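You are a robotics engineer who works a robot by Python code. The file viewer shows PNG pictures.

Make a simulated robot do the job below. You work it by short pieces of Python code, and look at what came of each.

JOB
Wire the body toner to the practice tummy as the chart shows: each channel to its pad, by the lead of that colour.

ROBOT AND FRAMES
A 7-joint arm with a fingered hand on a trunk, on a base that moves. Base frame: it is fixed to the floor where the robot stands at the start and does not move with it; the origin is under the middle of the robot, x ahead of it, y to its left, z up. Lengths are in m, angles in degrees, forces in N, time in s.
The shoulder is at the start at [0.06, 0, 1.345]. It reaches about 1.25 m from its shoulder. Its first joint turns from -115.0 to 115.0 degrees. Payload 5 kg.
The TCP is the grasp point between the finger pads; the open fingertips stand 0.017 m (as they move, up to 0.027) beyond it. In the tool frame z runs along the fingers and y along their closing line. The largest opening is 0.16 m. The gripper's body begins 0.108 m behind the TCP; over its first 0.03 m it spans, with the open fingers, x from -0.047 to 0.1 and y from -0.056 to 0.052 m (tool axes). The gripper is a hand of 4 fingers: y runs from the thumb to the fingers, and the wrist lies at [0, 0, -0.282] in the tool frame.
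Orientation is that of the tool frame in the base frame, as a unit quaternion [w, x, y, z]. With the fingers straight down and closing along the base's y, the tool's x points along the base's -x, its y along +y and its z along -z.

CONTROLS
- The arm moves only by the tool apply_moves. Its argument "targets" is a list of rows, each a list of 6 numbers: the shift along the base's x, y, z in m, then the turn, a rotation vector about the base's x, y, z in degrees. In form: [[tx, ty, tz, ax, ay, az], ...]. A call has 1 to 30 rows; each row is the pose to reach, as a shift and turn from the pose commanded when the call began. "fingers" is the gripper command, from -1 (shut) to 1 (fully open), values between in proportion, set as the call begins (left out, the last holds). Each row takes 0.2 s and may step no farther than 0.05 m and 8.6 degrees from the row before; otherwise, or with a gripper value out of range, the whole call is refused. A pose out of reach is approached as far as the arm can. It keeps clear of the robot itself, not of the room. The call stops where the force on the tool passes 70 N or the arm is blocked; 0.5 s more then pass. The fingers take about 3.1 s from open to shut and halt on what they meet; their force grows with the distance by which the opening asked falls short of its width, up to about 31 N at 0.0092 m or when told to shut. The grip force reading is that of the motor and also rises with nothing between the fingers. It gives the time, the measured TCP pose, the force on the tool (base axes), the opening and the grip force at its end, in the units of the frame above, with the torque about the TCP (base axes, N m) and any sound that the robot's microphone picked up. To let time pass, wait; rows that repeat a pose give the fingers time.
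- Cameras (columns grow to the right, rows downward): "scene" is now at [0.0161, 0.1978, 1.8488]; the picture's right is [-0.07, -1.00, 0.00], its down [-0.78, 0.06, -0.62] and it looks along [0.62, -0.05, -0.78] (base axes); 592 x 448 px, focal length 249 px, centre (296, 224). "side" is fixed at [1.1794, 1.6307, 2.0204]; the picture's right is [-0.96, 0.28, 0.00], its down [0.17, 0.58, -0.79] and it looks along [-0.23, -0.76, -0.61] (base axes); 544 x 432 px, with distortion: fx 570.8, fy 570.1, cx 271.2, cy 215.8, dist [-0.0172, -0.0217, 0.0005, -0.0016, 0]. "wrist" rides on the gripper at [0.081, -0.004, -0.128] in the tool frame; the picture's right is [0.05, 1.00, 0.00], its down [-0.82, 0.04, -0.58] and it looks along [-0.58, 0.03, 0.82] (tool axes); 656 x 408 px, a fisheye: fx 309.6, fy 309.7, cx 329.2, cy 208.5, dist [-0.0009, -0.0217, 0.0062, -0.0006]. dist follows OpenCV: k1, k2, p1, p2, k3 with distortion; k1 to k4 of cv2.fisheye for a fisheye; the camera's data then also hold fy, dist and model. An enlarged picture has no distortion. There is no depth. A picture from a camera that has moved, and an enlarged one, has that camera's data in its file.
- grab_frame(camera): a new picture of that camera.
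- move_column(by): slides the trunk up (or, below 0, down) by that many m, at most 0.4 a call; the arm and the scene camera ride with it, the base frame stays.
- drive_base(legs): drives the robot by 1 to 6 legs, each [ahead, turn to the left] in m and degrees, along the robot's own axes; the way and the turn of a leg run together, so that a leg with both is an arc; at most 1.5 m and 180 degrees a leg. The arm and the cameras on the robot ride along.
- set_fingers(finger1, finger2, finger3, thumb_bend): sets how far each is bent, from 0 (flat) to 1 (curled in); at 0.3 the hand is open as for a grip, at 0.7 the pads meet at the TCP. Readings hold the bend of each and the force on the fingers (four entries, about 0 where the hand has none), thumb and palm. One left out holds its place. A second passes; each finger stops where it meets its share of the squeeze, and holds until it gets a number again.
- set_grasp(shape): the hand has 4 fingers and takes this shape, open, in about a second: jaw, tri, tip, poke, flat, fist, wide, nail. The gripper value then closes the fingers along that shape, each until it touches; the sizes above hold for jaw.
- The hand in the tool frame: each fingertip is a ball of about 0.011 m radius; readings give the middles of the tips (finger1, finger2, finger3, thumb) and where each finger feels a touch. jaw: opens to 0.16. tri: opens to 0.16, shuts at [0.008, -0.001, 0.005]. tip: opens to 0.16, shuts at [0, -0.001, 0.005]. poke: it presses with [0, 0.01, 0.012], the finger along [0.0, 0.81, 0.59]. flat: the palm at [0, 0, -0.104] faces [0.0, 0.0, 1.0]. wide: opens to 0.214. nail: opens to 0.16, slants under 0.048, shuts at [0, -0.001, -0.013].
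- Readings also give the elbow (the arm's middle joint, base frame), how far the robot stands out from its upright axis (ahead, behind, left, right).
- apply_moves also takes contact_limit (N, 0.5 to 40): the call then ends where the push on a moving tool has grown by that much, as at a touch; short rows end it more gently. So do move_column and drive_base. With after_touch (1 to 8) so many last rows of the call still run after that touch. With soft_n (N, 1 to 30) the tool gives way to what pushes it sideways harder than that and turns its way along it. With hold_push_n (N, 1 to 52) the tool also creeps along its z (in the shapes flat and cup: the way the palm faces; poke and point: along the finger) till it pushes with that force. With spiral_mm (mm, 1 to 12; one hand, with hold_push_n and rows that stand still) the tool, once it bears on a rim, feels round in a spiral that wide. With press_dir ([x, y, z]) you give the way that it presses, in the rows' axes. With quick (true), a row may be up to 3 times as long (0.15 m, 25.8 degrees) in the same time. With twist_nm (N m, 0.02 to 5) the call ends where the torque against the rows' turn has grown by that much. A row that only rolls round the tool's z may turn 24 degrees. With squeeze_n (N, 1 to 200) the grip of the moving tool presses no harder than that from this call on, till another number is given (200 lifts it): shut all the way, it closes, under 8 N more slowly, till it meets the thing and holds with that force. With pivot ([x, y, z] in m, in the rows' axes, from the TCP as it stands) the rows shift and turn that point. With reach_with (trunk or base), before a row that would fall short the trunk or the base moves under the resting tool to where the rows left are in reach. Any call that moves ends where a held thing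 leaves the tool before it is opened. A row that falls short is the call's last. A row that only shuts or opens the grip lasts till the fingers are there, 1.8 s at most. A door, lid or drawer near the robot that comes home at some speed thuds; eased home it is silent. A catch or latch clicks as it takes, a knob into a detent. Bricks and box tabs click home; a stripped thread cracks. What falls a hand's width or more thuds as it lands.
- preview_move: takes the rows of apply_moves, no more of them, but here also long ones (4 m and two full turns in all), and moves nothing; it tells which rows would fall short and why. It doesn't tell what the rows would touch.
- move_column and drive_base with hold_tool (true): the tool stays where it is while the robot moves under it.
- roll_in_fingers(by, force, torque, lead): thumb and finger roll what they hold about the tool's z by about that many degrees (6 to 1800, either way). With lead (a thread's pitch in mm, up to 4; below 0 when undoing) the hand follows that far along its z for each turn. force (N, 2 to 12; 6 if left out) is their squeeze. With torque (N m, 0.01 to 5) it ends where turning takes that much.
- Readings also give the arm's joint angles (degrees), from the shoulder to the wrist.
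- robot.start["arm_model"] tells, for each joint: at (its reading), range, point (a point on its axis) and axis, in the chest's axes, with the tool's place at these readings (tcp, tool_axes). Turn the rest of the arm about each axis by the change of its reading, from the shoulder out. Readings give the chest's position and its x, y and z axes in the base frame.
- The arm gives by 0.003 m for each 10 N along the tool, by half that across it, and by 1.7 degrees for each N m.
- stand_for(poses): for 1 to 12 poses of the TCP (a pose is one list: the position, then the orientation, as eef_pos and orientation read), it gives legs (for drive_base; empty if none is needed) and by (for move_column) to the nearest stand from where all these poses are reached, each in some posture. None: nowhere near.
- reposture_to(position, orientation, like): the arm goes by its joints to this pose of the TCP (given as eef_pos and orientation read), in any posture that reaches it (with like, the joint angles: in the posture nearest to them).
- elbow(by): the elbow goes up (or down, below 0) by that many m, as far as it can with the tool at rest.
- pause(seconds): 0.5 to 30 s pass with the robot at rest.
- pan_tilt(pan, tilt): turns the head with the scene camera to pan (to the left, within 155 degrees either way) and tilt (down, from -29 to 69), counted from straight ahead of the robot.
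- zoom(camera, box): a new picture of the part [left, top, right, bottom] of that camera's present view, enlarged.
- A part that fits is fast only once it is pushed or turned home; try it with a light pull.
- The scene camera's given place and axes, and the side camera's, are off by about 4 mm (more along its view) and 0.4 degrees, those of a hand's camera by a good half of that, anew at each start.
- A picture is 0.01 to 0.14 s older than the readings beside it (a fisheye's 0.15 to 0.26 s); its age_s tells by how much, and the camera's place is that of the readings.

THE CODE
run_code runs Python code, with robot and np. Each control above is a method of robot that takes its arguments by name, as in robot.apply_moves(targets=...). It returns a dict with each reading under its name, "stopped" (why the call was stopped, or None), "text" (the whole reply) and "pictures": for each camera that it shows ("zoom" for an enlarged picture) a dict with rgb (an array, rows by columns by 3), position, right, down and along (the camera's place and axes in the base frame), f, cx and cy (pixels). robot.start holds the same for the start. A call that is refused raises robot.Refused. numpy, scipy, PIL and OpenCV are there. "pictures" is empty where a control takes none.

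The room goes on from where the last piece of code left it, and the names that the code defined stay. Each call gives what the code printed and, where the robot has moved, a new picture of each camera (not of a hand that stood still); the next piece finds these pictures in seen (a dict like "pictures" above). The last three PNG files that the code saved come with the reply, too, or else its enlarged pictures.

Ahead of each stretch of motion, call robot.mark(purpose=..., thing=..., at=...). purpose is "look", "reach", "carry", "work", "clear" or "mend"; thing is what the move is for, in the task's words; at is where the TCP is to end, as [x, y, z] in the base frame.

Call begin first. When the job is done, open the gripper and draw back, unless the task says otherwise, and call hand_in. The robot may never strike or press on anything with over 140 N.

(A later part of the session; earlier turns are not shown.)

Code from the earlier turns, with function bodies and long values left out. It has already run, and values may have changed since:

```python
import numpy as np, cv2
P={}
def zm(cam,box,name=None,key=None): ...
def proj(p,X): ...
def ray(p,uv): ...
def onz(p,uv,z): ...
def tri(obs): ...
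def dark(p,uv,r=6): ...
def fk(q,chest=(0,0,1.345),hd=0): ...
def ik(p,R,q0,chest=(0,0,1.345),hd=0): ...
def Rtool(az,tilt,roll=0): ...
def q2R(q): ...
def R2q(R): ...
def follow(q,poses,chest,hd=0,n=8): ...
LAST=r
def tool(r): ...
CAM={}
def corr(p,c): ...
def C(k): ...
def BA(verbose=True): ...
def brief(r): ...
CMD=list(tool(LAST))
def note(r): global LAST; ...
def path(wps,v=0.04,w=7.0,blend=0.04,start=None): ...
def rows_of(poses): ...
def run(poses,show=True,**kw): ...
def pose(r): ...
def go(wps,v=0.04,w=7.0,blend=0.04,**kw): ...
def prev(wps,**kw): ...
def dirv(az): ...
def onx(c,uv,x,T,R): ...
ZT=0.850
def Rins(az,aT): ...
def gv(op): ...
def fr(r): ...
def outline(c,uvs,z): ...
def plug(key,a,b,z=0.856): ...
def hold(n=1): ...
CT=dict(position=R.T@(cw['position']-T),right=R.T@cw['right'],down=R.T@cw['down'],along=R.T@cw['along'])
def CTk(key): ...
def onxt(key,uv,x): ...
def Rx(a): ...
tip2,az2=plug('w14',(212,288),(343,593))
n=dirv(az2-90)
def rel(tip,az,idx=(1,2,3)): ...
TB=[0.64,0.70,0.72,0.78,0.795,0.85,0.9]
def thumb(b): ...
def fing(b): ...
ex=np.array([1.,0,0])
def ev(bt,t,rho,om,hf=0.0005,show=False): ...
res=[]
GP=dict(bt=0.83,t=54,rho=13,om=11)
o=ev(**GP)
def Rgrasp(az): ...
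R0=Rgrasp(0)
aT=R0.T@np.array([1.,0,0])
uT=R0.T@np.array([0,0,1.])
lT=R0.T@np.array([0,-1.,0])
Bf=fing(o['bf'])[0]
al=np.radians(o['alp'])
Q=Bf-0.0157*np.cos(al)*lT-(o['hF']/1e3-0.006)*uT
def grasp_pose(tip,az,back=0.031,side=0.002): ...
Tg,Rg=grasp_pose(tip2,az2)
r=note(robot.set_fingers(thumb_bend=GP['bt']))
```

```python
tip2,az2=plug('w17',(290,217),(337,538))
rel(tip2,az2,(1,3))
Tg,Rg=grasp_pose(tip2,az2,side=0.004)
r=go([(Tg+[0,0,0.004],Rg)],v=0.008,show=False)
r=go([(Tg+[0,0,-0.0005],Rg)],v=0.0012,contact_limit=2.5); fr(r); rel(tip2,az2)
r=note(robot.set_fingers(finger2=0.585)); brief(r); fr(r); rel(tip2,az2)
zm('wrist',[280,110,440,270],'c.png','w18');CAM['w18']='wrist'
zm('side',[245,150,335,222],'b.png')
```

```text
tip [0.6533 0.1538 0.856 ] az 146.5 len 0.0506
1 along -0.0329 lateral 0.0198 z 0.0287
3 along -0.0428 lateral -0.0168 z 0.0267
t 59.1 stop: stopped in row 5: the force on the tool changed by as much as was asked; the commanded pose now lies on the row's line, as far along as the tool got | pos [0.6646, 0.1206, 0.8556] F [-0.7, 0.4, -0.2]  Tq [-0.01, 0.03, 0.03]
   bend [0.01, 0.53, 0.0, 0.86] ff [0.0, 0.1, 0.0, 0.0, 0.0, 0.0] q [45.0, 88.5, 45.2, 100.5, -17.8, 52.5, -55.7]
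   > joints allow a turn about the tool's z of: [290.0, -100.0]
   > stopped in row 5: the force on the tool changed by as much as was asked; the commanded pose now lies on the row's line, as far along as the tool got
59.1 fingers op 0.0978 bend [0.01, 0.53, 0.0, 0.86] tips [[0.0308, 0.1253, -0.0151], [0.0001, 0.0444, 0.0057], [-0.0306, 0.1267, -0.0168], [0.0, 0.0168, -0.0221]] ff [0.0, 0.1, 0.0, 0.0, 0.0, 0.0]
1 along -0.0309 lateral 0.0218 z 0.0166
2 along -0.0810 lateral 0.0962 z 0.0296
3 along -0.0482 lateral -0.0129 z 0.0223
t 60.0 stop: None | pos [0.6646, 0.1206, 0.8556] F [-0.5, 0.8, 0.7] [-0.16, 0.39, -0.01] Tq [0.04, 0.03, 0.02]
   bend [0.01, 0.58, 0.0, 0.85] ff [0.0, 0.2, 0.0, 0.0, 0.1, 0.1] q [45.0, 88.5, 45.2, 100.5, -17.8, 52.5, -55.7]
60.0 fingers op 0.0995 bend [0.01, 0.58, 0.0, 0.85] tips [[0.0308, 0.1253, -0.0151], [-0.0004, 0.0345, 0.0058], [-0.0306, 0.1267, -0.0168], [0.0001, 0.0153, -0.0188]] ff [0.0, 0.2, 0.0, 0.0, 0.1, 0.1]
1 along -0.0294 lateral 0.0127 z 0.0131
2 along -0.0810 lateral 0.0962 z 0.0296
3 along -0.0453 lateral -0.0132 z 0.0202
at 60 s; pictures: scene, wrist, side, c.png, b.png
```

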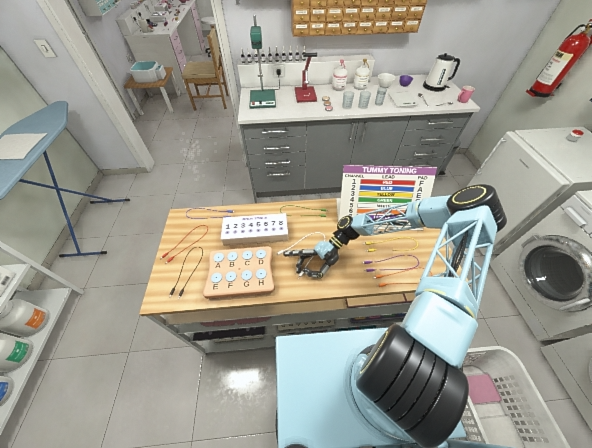

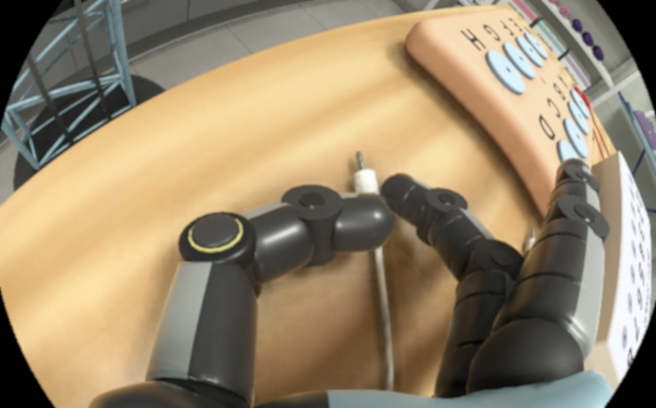

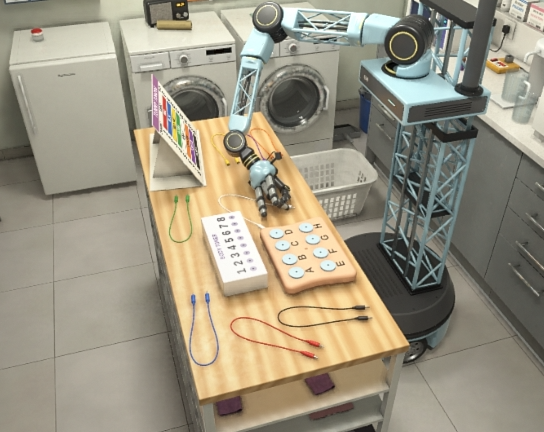

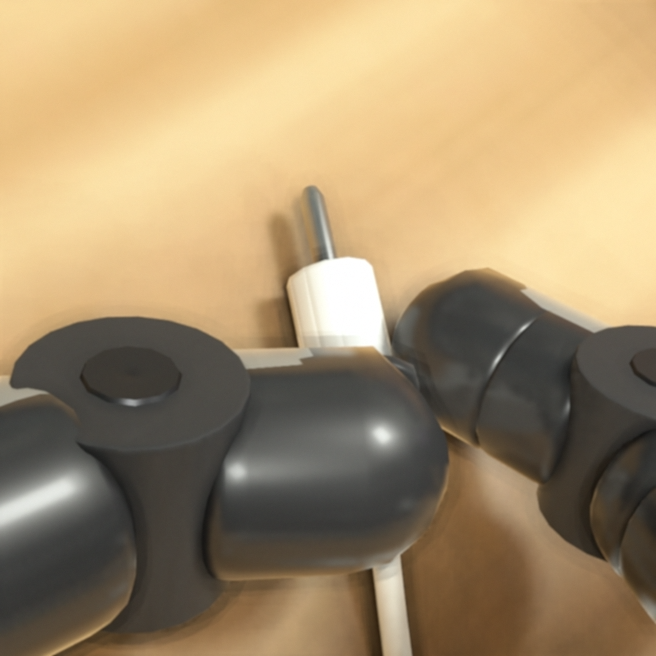

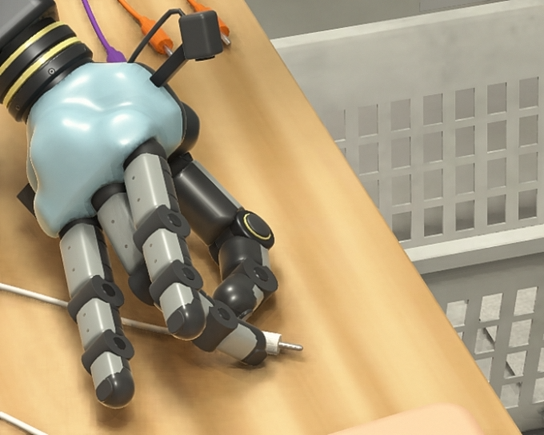

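```python
r=hold(2); brief(r); fr(r); rel(tip2,az2)
zm('wrist',[150,110,450,410],'c.png','w19');CAM['w19']='wrist'
zm('scene',[270,230,350,290],'a.png')
for key,uv in [('w17',(135,395)),('w18',(130,376)),('w16',(66,370)),('w15',(106,373)),('w14',(96,379)),('w5',(66,288))]: print(key,onxt(key,uv,0.015))
```

```text
t 61.0 stop: None | pos [0.6646, 0.1206, 0.8556] F [0.5, 0.3, 0.5] [0.07, -0.11, 0.23] Tq [-0.03, 0.01, -0.02]
   bend [0.01, 0.58, 0.0, 0.85] ff [0.1, 0.3, 0.1, 0.0, 0.1, 0.0] q [45.0, 88.5, 45.2, 100.5, -17.8, 52.5, -55.7]
61.0 fingers op 0.0995 bend [0.01, 0.58, 0.0, 0.85] tips [[0.0308, 0.1253, -0.0151], [-0.0004, 0.0345, 0.0058], [-0.0306, 0.1267, -0.0168], [0.0001, 0.0153, -0.0188]] ff [0.1, 0.3, 0.1, 0.0, 0.1, 0.0]
1 along -0.0294 lateral 0.0127 z 0.0131
2 along -0.0810 lateral 0.0962 z 0.0296
3 along -0.0453 lateral -0.0132 z 0.0202
Traceback (most recent call last):
  File "code44", line 3, in <module>
    zm('wrist',[150,110,450,410],'c.png','w19');CAM['w19']='wrist'
    ~~^^^^^^^^^^^^^^^^^^^^^^^^^^^^^^^^^^^^^^^^^
  File "code3", line 7, in zm
    r=robot.zoom(camera=cam,box=[float(b) for b in box])
Refused: 410.0 is not a number from 0 to 408
at 61 s; pictures: scene, wrist, side
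```

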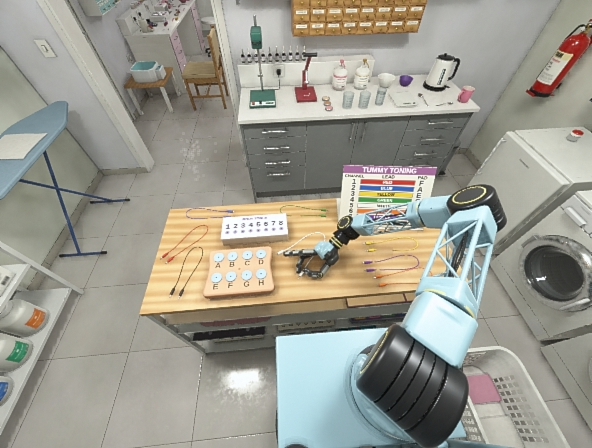

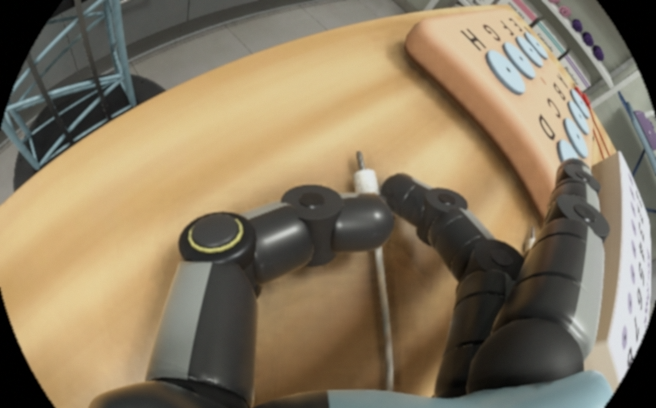

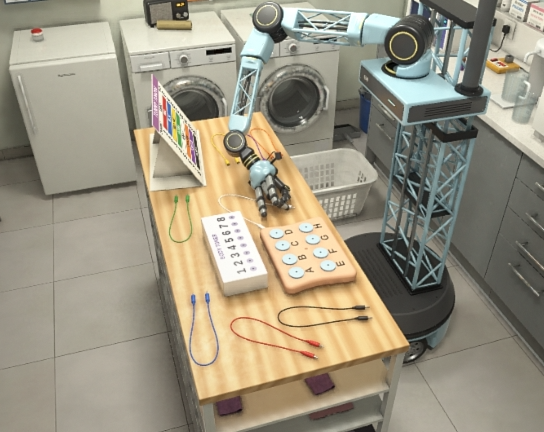

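```python
zm('wrist',[150,105,450,405],'c.png','w19');CAM['w19']='wrist'
zm('scene',[270,230,350,290],'a.png')
for key,uv in [('w17',(135,395)),('w18',(130,376)),('w16',(66,370)),('w15',(106,373)),('w14',(96,379))]: print(key,onxt(key,uv,0.015))
w=seen['wrist']; q={a:b for a,b in w.items() if a!='rgb'}; P['full']=q
for nm,a,b in [('now',(310,201),(213,231)),('w17',(312,206),(211,233)),('w16',(295,198),(199,234)),('w15',(303,199),(208,231)),('w14',(302,200),(204,233)),('w5 .72 after slip',(270,182),(208,232)),('w4 .72 8N',(279,191),(194,231)),('th1',(297,198),(201,233)),('.695 free',(268,189),(188,234)),('nail24',(219,191),(139,243)),('nail6',(239,193),(154,238))]:
    print(nm,'IP',onxt('full',a,0.015)[1:],'PIP',onxt('full',b,0.017)[1:])
```

```text
w17 [ 0.015  -0.0083 -0.028 ]
w18 [ 0.015  -0.009  -0.0246]
w16 [ 0.015  -0.0157 -0.024 ]
w15 [ 0.015  -0.0115 -0.0242]
w14 [ 0.015  -0.0125 -0.0254]
now IP [-0.0097 -0.0252] PIP [-0.0421 -0.0489]
w17 IP [-0.0087 -0.0286] PIP [-0.0426 -0.05  ]
w16 IP [-0.0158 -0.0235] PIP [-0.0468 -0.0509]
w15 IP [-0.0125 -0.024 ] PIP [-0.044 -0.049]
w14 IP [-0.0129 -0.0247] PIP [-0.0451 -0.0502]
w5 .72 after slip IP [-0.0278 -0.0117] PIP [-0.0438 -0.0496]
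w4 .72 8N IP [-0.0229 -0.0187] PIP [-0.0492 -0.0495]
th1 IP [-0.015  -0.0234] PIP [-0.0462 -0.0503]
.695 free IP [-0.0278 -0.0175] PIP [-0.0509 -0.0513]
nail24 IP [-0.0487 -0.0204] PIP [-0.0682 -0.0581]
nail6 IP [-0.0395 -0.0214] PIP [-0.0633 -0.0548]
at 61 s; pictures: c.png, a.png
```

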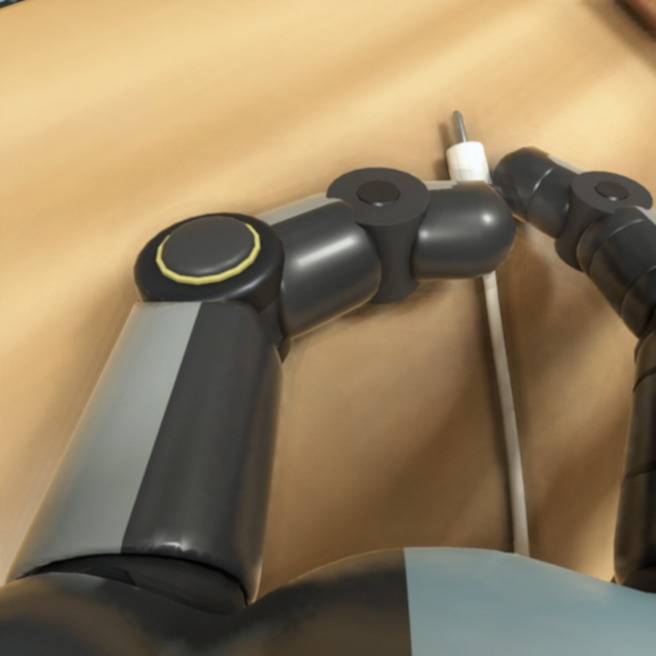

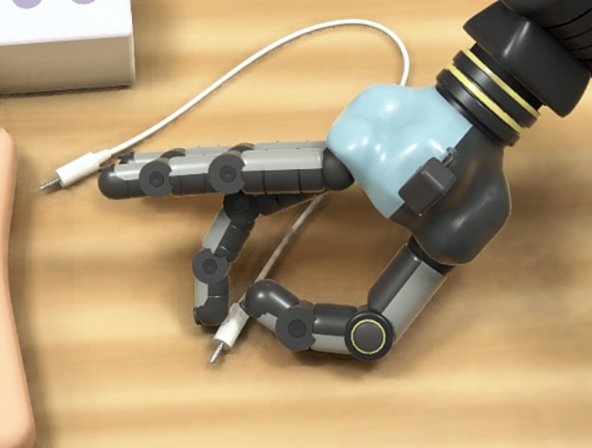

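```python
def setGP(**k):
    global GP,o,aT,uT,lT,Q
    GP=k; o=ev(**GP); print({a:float(b) for a,b in o.items()})
    R0=Rgrasp(0); aT=R0.T@np.array([1.,0,0]); uT=R0.T@np.array([0,0,1.]); lT=R0.T@np.array([0,-1.,0])
    Q=fing(o['bf'])[0]-0.0157*np.cos(np.radians(o['alp']))*lT-(o['hF']/1e3-0.006)*uT
setGP(bt=0.812,t=53,rho=8,om=9)
robot.mark(purpose='mend',thing='plug of the white lead',at=Tg.tolist())
tip2,az2=plug('w18',(312,186),(384,558))
Tg,Rg=grasp_pose(tip2,az2,side=0.004)
r=go([(Tg+[0,0,0.016],Rg)],v=0.01,w=4,show=False); fr(r)
r=note(robot.set_fingers(finger2=0.535,thumb_bend=GP['bt'])); fr(r)
r=hold(1); fr(r); rel(tip2,az2)
zm('wrist',[280,110,440,270],'c.png','w20');CAM['w20']='wrist'
zm('scene',[270,230,350,290],'a.png','sc20');CAM['sc20']='scene'
zm('side',[245,150,335,222],'b.png','sd20');CAM['sd20']='side'
```

```text
{'bt': 0.812, 't': 53.0, 'rho': 8.0, 'om': 9.0, 'bf': 0.599, 'gam': 9.0, 'alp': 27.0, 'along': -0.2, 'xs': -4.0, 'gapT': -0.5, 'hN': 2.9, 'hF': 13.2, 'hIP': 9.0, 'hPIP': 13.0, 'h3': 13.0, 'iF1': 10.0, 'iPIP': 37.0, 'iN': -6.0}
tip [0.654  0.1538 0.856 ] az 146.3 len 0.0547
62.1 fingers op 0.0995 bend [0.01, 0.58, 0.0, 0.85] tips [[0.0308, 0.1253, -0.0151], [-0.0004, 0.0345, 0.0058], [-0.0306, 0.1267, -0.0168], [0.0001, 0.0153, -0.0188]] ff [0.0, 0.0, 0.0, 0.1, 0.1, 0.0]
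63.0 fingers op 0.1022 bend [0.01, 0.53, 0.0, 0.83] tips [[0.0308, 0.1253, -0.0151], [0.0, 0.0437, 0.0058], [-0.0306, 0.1267, -0.0168], [0.0001, 0.012, -0.0151]] ff [0.0, 0.0, 0.0, 0.1, 0.0, 0.0]
63.5 fingers op 0.1022 bend [0.01, 0.53, 0.0, 0.83] tips [[0.0308, 0.1253, -0.0151], [0.0, 0.0437, 0.0058], [-0.0306, 0.1267, -0.0168], [0.0001, 0.012, -0.0151]] ff [0.0, 0.0, 0.0, 0.0, 0.1, 0.1]
1 along -0.0329 lateral 0.0218 z 0.0315
2 along -0.0787 lateral 0.1003 z 0.0404
3 along -0.0457 lateral -0.0137 z 0.0359
at 64 s; pictures: scene, wrist, side, c.png, a.png, b.png
```

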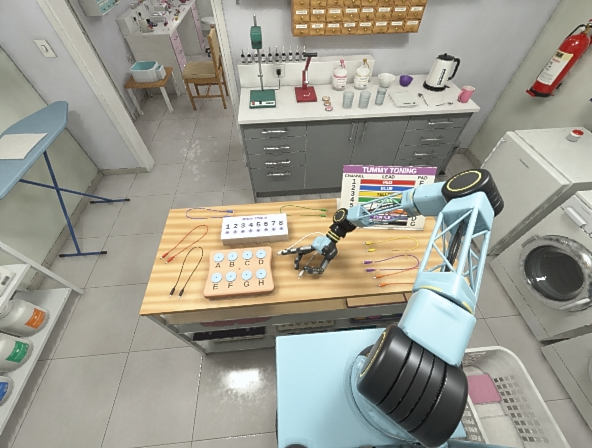

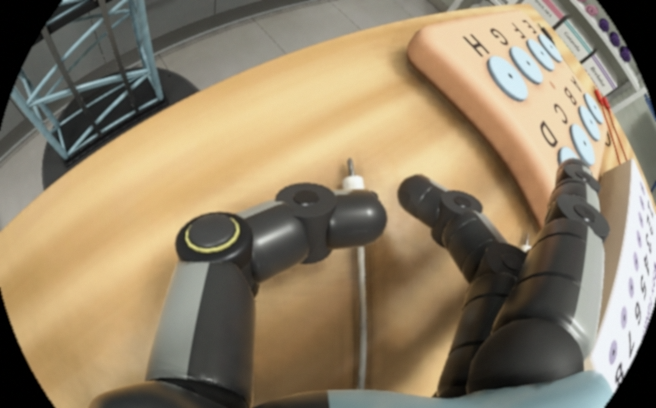

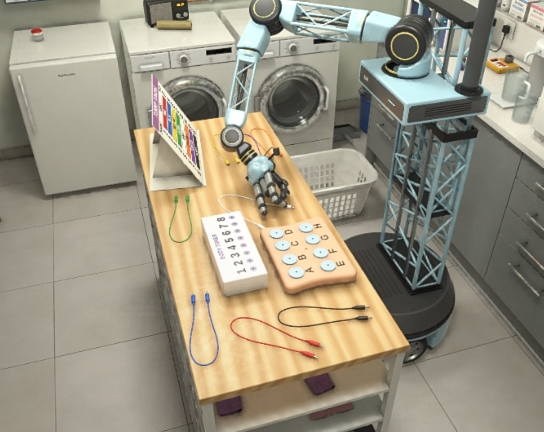

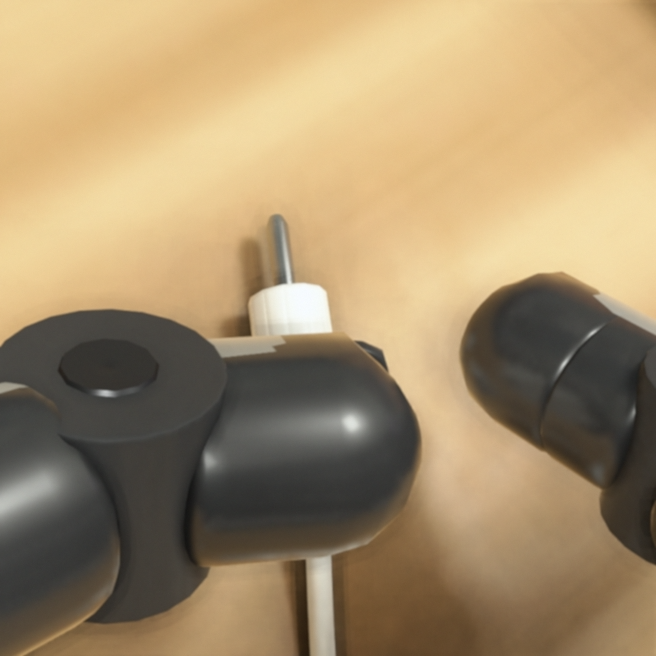

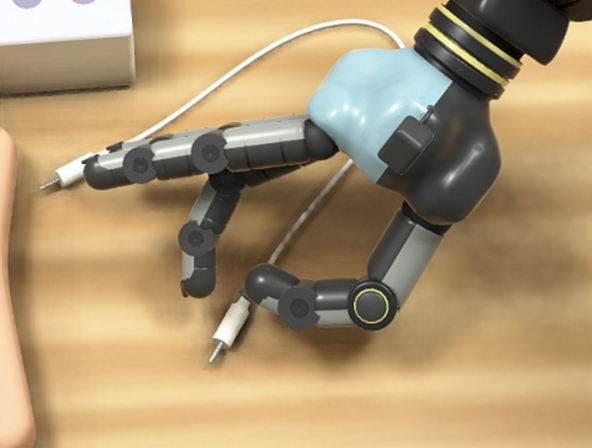

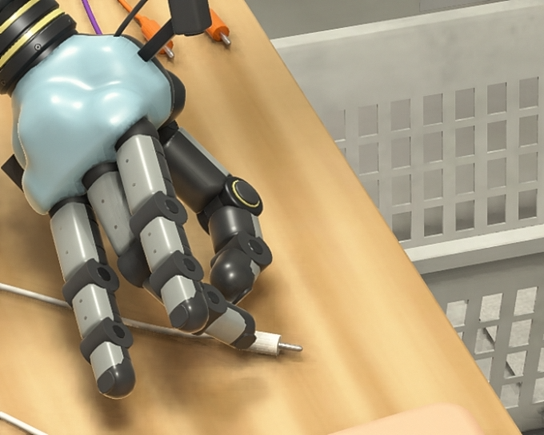

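```python
r=note(robot.set_fingers(thumb_bend=0.66)); fr(r)
r=note(robot.set_fingers(thumb_bend=GP['bt'])); fr(r)
r=hold(1); fr(r); print(thumb(GP['bt'])[0])
tip2,az2=plug('w20',(276,214),(319,560)); rel(tip2,az2)
zm('wrist',[280,110,440,270],'c.png','w21');CAM['w21']='wrist'
```

```text
64.4 fingers op 0.1283 bend [0.01, 0.53, 0.0, 0.66] tips [[0.0308, 0.1253, -0.0151], [0.0, 0.0437, 0.0058], [-0.0306, 0.1267, -0.0168], [-0.0001, -0.0137, 0.0002]] ff [0.0, 0.0, 0.1, 0.0, 0.1, 0.0]
65.4 fingers op 0.1056 bend [0.01, 0.53, 0.0, 0.81] tips [[0.0308, 0.1253, -0.0151], [0.0, 0.0437, 0.0058], [-0.0306, 0.1267, -0.0168], [0.0001, 0.0076, -0.0089]] ff [0.0, 0.0, 0.0, 0.0, 0.1, 0.0]
65.9 fingers op 0.1052 bend [0.01, 0.53, 0.0, 0.81] tips [[0.0308, 0.1253, -0.0151], [0.0, 0.0437, 0.0058], [-0.0306, 0.1267, -0.0168], [-0.0002, 0.0088, -0.0089]] ff [0.0, 0.0, 0.0, 0.0, 0.0, 0.0]
[ 0.     0.007 -0.009]
tip [0.6543 0.1528 0.856 ] az 147.1 len 0.0547
1 along -0.0324 lateral 0.0219 z 0.0315
2 along -0.0793 lateral 0.0998 z 0.0404
3 along -0.0396 lateral -0.0152 z 0.0313
at 66 s; pictures: scene, wrist, side, c.png
```

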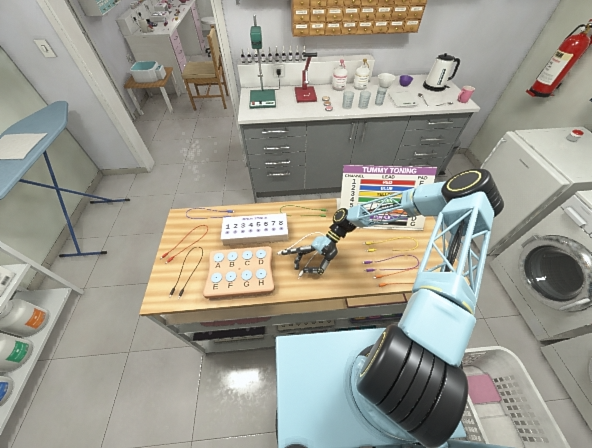

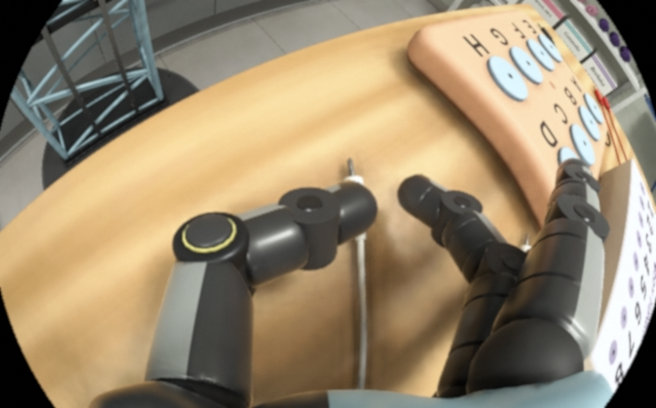

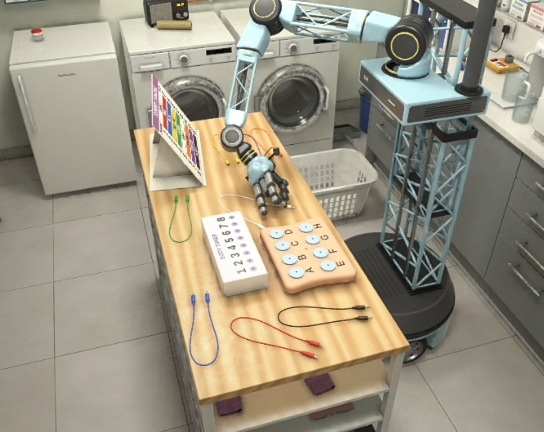

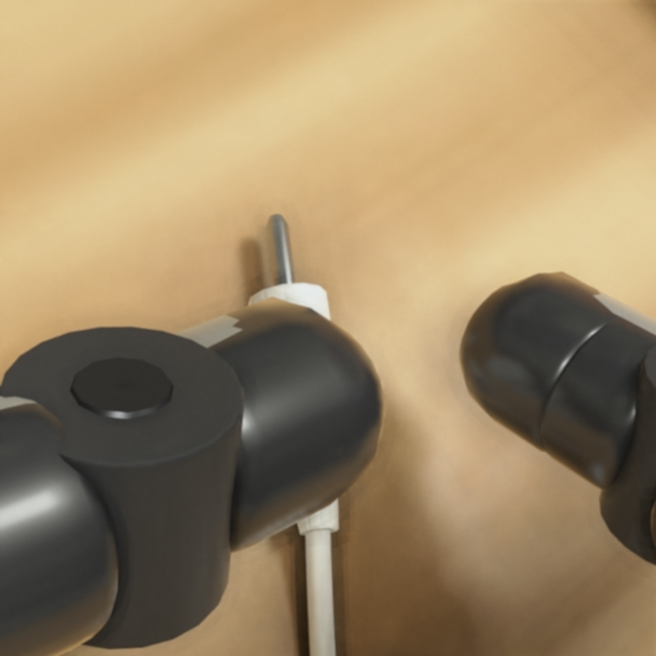

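```python
tip2,az2=plug('w21',(276,214),(318,528))
Tg,Rg=grasp_pose(tip2,az2,side=0.006)
robot.mark(purpose='reach',thing='plug of the white lead',at=Tg.tolist())
r=go([(Tg+[0,0,0.009],Rg),(Tg+[0,0,0.0003],Rg)],v=0.004,blend=0.002); fr(r); rel(tip2,az2)
zm('wrist',[280,110,440,270],'b.png','w22');CAM['w22']='wrist'
r=note(robot.set_fingers(finger2=0.60)); brief(r); fr(r); rel(tip2,az2)
zm('wrist',[280,110,440,270],'c.png','w23');CAM['w23']='wrist'
zm('scene',[270,230,350,290],'a.png','sc20');CAM['sc20']='scene'
```

```text
tip [0.6544 0.1528 0.856 ] az 147.6 len 0.0501
t 67.4 stop: None | pos [0.6704, 0.1154, 0.8594] F [-0.6, -0.1, -0.1]  Tq [0.01, 0.02, -0.01]
   bend [0.01, 0.53, 0.0, 0.81] ff [0.0, 0.0, 0.1, 0.1, 0.1, 0.0] q [40.7, 85.3, 43.9, 99.3, -18.8, 54.8, -53.0]
   > joints allow a turn about the tool's z of: [290.0, -120.0]
67.4 fingers op 0.1052 bend [0.01, 0.53, 0.0, 0.81] tips [[0.0308, 0.1253, -0.0151], [0.0, 0.0437, 0.0058], [-0.0306, 0.1267, -0.0168], [-0.0002, 0.0088, -0.0089]] ff [0.0, 0.0, 0.1, 0.1, 0.1, 0.0]
1 along -0.0340 lateral 0.0205 z 0.0166
2 along -0.0799 lateral 0.0989 z 0.0254
3 along -0.0417 lateral -0.0166 z 0.0164
t 68.6 stop: None | pos [0.6704, 0.1152, 0.8611] F [0.9, 2.0, 4.6] [0.87, 0.25, 1.17] Tq [0.08, -0.08, 0.0]
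   bend [0.01, 0.61, 0.0, 0.81] ff [0.1, 4.2, 0.0, 0.0, 2.8, 0.1] q [40.7, 85.3, 44.0, 99.4, -18.7, 54.8, -53.0]
   > touch: [-, [-0.0032, 0.0209, 0.0067], -, [-0.0057, 0.0131, -0.0011]]
68.6 fingers op 0.1074 bend [0.01, 0.61, 0.0, 0.81] tips [[0.0308, 0.1253, -0.0151], [0.0002, 0.0286, 0.0067], [-0.0306, 0.1267, -0.0168], [-0.0004, 0.007, -0.0073]] ff [0.1, 4.2, 0.0, 0.0, 2.8, 0.1]
1 along -0.0316 lateral 0.0059 z 0.0144
2 along -0.0801 lateral 0.0987 z 0.0275
3 along -0.0405 lateral -0.0181 z 0.0167
at 69 s; pictures: scene, wrist, side, b.png, c.png, a.png
```

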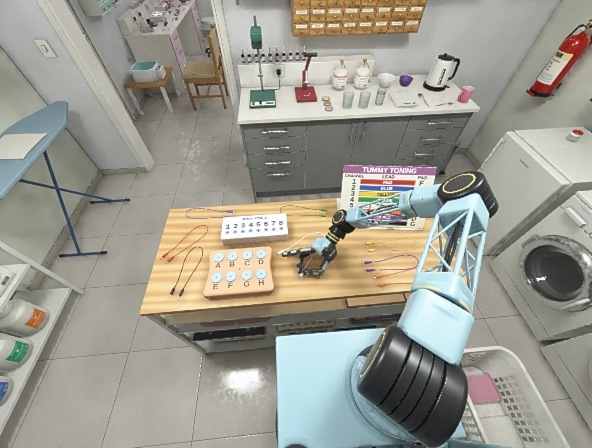

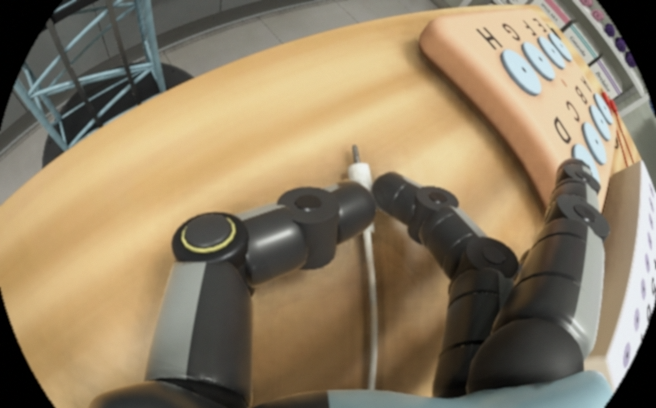

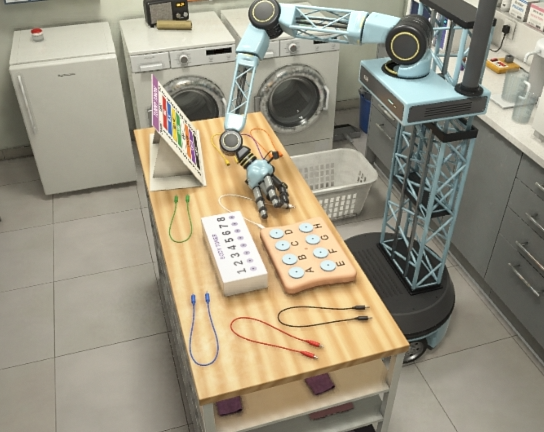

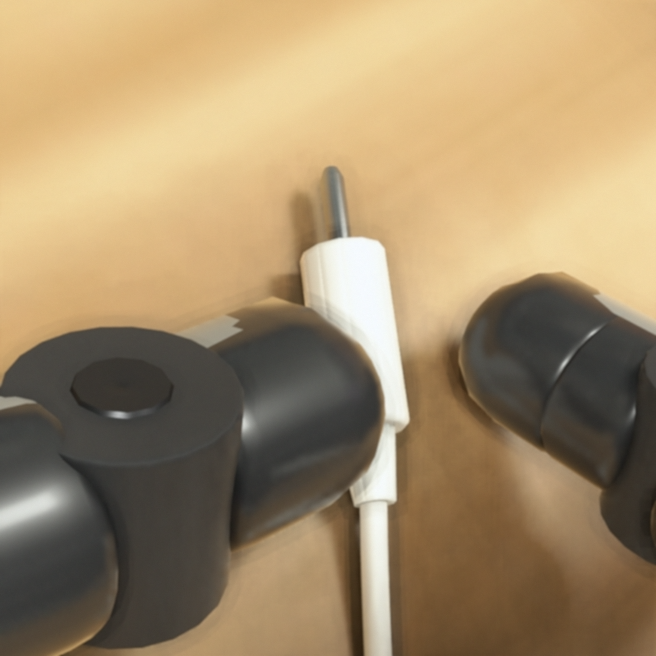

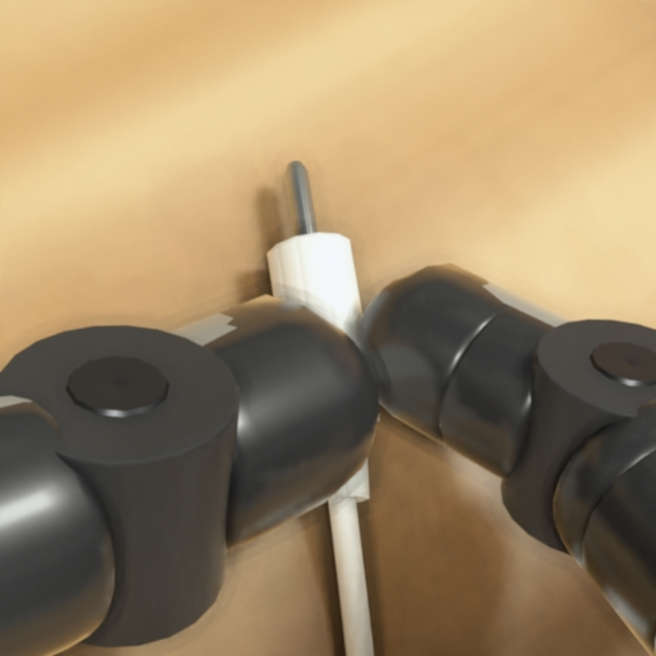

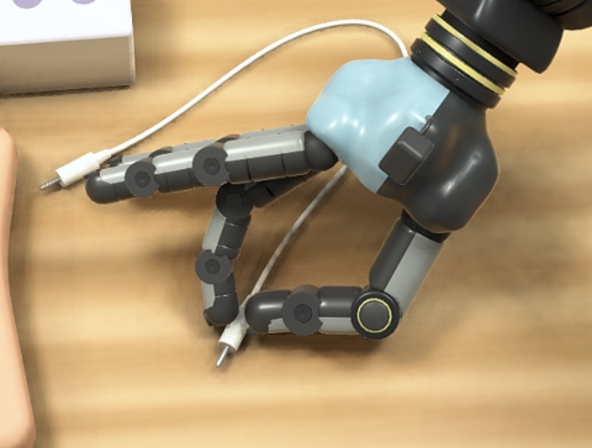

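```python
T,R=tool(LAST)
for key,a,b in [('w22',(332,166),(375,500)),('w23',(296,161),(343,497))]:
    tp,azz=plug(key,a,b); print(' rel',(tp-tip2)@dirv(az2),(tp-tip2)@dirv(az2-90))
c=C('w23'); Bc=np.stack([c['right'],c['down'],c['along']],1); Bt_=np.stack([CT['right'],CT['down'],CT['along']],1)
Rw=Bc@Bt_.T; Tw=c['position']-Rw@CT['position']; print('T from cam',Tw,'read',T,'cmd',CMD[0])
for TT,RR in [(T,R),(Tw,Rw),CMD]:
    print('---')
    ax=dirv(azz); nn=dirv(azz-90)
    Bt=np.array([0,0.0075,-0.0085]); s=np.radians(45); N=Bt+0.0127*np.array([0,np.sin(s),np.cos(s)])+0.0084*np.array([0,-np.cos(s),np.sin(s)])
    for nm,X in [('Bt',Bt),('Bf',np.array([0,0.0286,0.0065])),('Nlo',N-0.0068*ex),('Nhi',N+0.0068*ex),('touchF',np.array([-0.0032,0.0209,0.0067])),('touchT',np.array([-0.0057,0.0131,-0.0011]))]:
        d=TT+RR@X-tp; print(nm,'along %.1f lat %.1f up %.1f'%(d@ax*1e3,d@nn*1e3,d[2]*1e3))
for key in ['w8','w9','w14','w15','w16','w17','w18','w20','w22','w23']: print(key,P[key]['position'])
```

```text
tip [0.6554 0.1532 0.856 ] az 147.6 len 0.0503
 rel -0.0007109434628236012 0.000919334395720552
tip [0.6521 0.1502 0.856 ] az 148.7 len 0.0506
 rel 0.0004516461100183571 -0.0034463222379680376
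T from cam [0.6714 0.1155 0.862 ] read [0.6704 0.1152 0.8611] cmd [0.669  0.1157 0.8595]
---
Bt along -41.4 lat -15.3 up 11.8
Bf along -32.5 lat 8.8 up 8.4
Nlo along -34.3 lat -7.8 up -1.3
Nhi along -26.0 lat -9.4 up 9.3
touchF along -33.3 lat 1.8 up 3.9
touchT along -39.8 lat -7.4 up 4.4
---
Bt along -42.1 lat -14.4 up 12.6
Bf along -33.1 lat 9.6 up 9.1
Nlo along -35.0 lat -7.0 up -0.5
Nhi along -26.7 lat -8.6 up 10.2
touchF along -33.9 lat 2.6 up 4.7
touchT along -40.5 lat -6.6 up 5.3
---
Bt along -40.0 lat -15.5 up 10.1
Bf along -30.9 lat 8.5 up 6.6
Nlo along -32.8 lat -8.1 up -3.0
Nhi along -24.6 lat -9.7 up 7.7
touchF along -31.7 lat 1.5 up 2.1
touchT along -38.4 lat -7.6 up 2.7
w8 [0.741  0.0606 1.0059]
w9 [0.741  0.0602 1.0062]
w14 [0.6687 0.0444 1.0039]
w15 [0.6705 0.043  0.9891]
w16 [0.6734 0.0584 0.9983]
w17 [0.6809 0.0396 0.9984]
w18 [0.6774 0.0413 0.9866]
w20 [0.6874 0.0518 1.0107]
w22 [0.6895 0.0491 0.9965]
w23 [0.6898 0.0496 0.9973]
at 69 s; pictures: none, as the robot has not moved
```

```python
r=run([(CMD[0]+[0,0,-0.001],CMD[1]),(CMD[0]+[0,0,-0.002],CMD[1]),(CMD[0]+[0,0,-0.002],CMD[1]),(CMD[0]+[0,0,-0.002],CMD[1])]); fr(r); rel(tip2,az2)
zm('wrist',[280,110,440,270],'c.png','w24');CAM['w24']='wrist'
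print(P['w24']['position'])
zm('scene',[285,250,325,280],'a.png')
zm('side',[270,190,310,222],'b.png')
```

```text
t 69.9 stop: stopped in row 4: the held thing left the tool; the commanded pose is now the measured one | pos [0.6701, 0.1135, 0.8602] F [-0.4, -1.5, 2.4] [-2.09, -1.33, 7.48] Tq [-0.02, -0.02, 0.02]
   bend [0.01, 0.6, 0.0, 0.76] ff [0.0, 0.5, 0.0, 0.0, 2.9, 0.0] q [40.8, 85.2, 43.9, 99.4, -18.7, 54.9, -53.1]
   > touch: [-, [-0.004, 0.0221, 0.0065], -, [-0.0064, 0.0117, 0.0041]]
   > joints allow a turn about the tool's z of: [290.0, -120.0]
   > stopped in row 4: the held thing left the tool; the commanded pose is now the measured one
69.9 fingers op 0.1096 bend [0.01, 0.6, 0.0, 0.76] tips [[0.0308, 0.1253, -0.0151], [-0.0004, 0.0317, 0.007], [-0.0306, 0.1267, -0.0168], [-0.0003, 0.0052, -0.0041]] ff [0.0, 0.5, 0.0, 0.0, 2.9, 0.0]
1 along -0.0327 lateral 0.0075 z 0.0136
2 along -0.0807 lateral 0.0971 z 0.0266
3 along -0.0383 lateral -0.0207 z 0.0136
[0.6875 0.0472 0.9972]
at 70 s; pictures: scene, wrist, side, c.png, a.png, b.png
```

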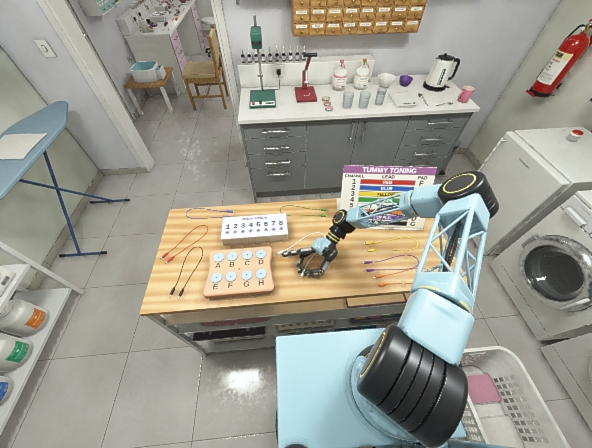

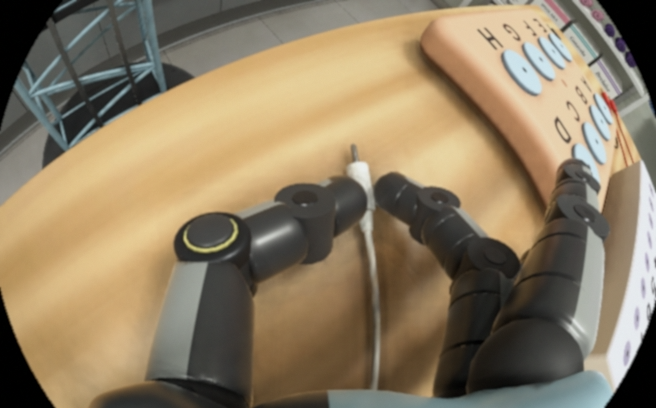

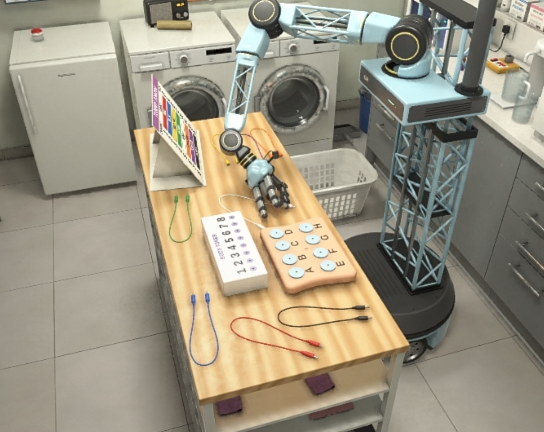

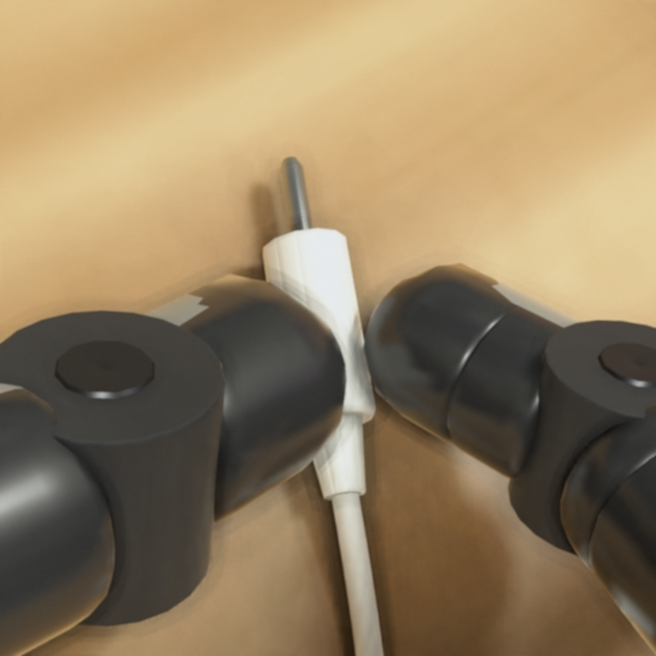

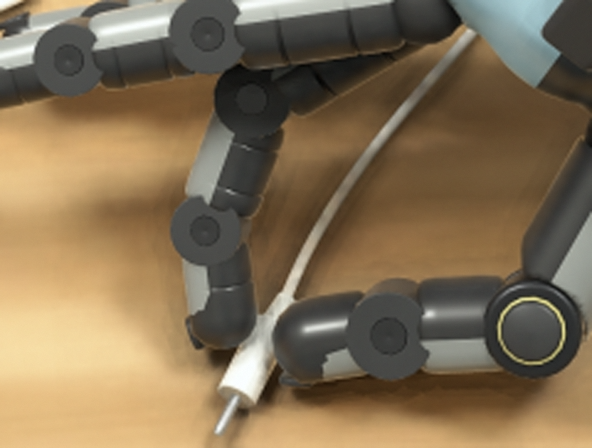

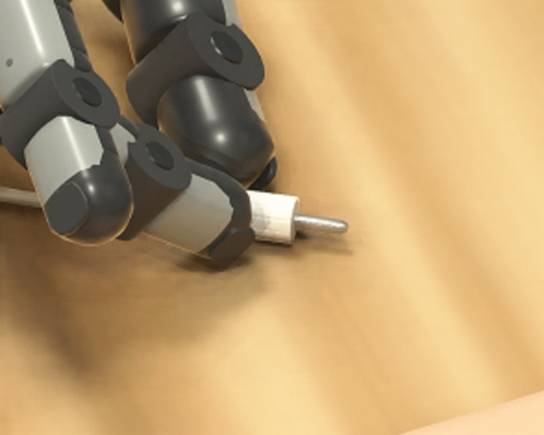

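```python
robot.mark(purpose='mend',thing='plug of the white lead',at=Tg.tolist())
r=note(robot.set_fingers(finger2=0.55))
tip2,az2=plug('w24',(291,157),(347,493))
Rg=Rtool(az2,40); g=tip2-0.034*dirv(az2); g[2]=ZT+0.0135; Tg=g-Rg@np.array([0,-0.001,-0.013])
r=go([(CMD[0]+[0,0,0.03],CMD[1]),(Tg+[0,0,0.075],Rg)],v=0.02,w=5,blend=0.01,show=False)
r=run([(CMD[0].copy(),CMD[1].copy())],fingers=gv(0.015),show=False); fr(r)
for i in range(3):
    if abs(r['opening']-0.015)>0.002: r=hold(1); fr(r)
r=note(robot.set_fingers(finger3=1.0)); fr(r)
r=go([(Tg+[0,0,0.055],Rg)],v=0.002,show=False); fr(r)
zm('wrist',[200,120,480,400],'c.png','w25');CAM['w25']='wrist'
```

```text
tip [0.6493 0.1473 0.856 ] az 150.1 len 0.0506
75.0 nail op 0.0159 bend [0.01, 0.72, 0.04, 0.56] tips [[0.03, 0.1257, -0.0158], [0.0006, 0.0171, -0.0122], [-0.0306, 0.1207, -0.0117], [0.0, -0.0204, -0.0139]] ff [0.0, 0.0, 0.0, 0.0, 0.0, 0.0]
76.3 fingers op 0.1331 bend [0.01, 0.71, 0.39, 0.57] tips [[0.0296, 0.1235, -0.0137], [0.0006, 0.0171, -0.0122], [-0.0298, 0.0686, 0.0146], [0.0, -0.0204, -0.0139]] ff [0.0, 0.1, 0.1, 0.1, 0.0, 0.1]
79.2 fingers op 0.1329 bend [0.01, 0.71, 0.83, 0.53] tips [[0.0296, 0.1235, -0.0137], [0.0006, 0.0171, -0.0122], [-0.0297, -0.0205, -0.0121], [0.0001, -0.0193, -0.0143]] ff [0.1, 0.0, 0.0, 0.0, 0.1, 0.0]
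at 79 s; pictures: scene, wrist, side, c.png
```

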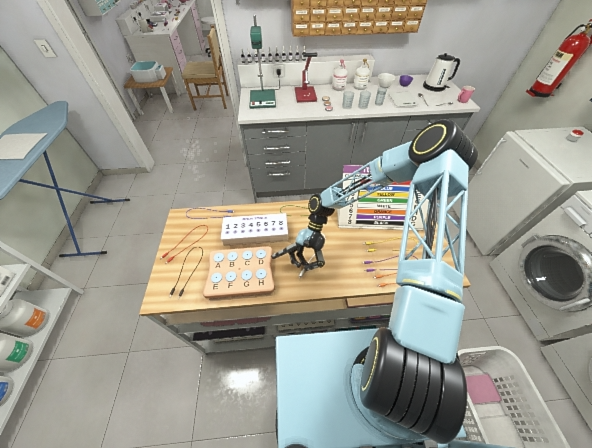

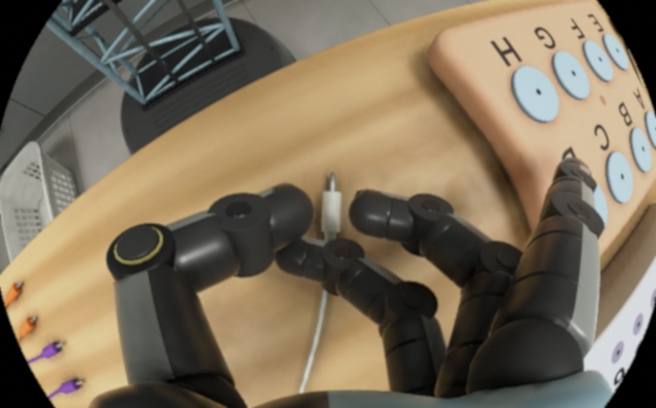

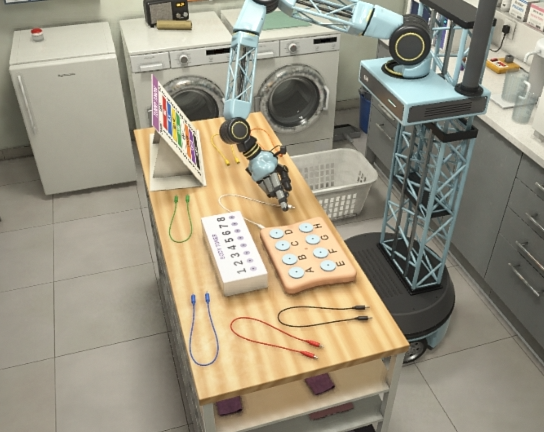

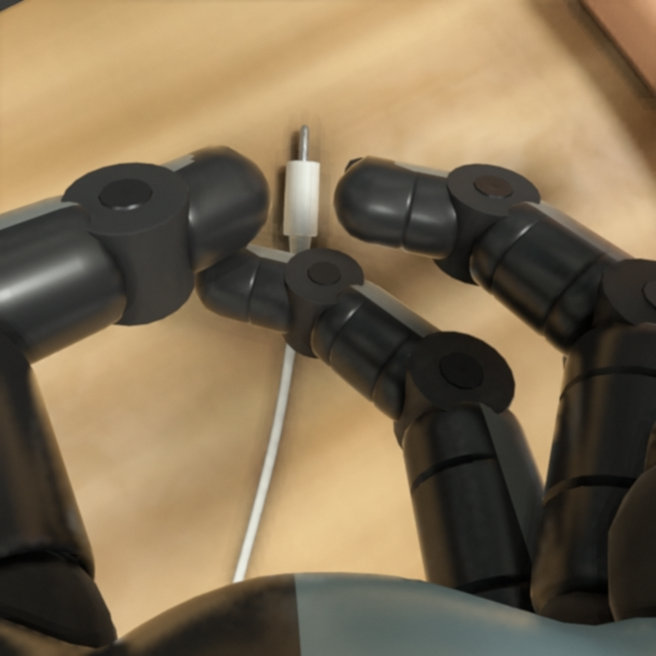

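```python
print('thumb IP',onxt('w25',(125,191),0.015),'finger DIP',onxt('w25',(492,186),0.013))
print('nail6 finger DIP',onxt('full',(422,205),0.013),'nail24',onxt('full',(440,206),0.013))
tip2,az2=plug('w25',(305,125),(300,250))
r=go([(Tg+[0,0,0.035],Rg)],v=0.002,show=False); fr(r)
zm('wrist',[200,120,480,400],'c.png','w26');CAM['w26']='wrist'
zm('scene',[275,235,345,285],'a.png')
```

```text
thumb IP [ 0.015  -0.0372 -0.0319] finger DIP [ 0.013   0.042  -0.0214]
nail6 finger DIP [ 0.013   0.0378 -0.0215] nail24 [ 0.013   0.0462 -0.0216]
tip [0.654  0.1497 0.856 ] az 149.8 len 0.0451
82.1 fingers op 0.133 bend [0.01, 0.71, 1.0, 0.58] tips [[0.0296, 0.1235, -0.0137], [0.0006, 0.0171, -0.0122], [-0.0303, -0.025, -0.0523], [0.0001, -0.0193, -0.0143]] ff [0.0, 0.0, 0.1, 0.0, 0.0, 0.0]
at 82 s; pictures: scene, wrist, side, c.png, a.png
```

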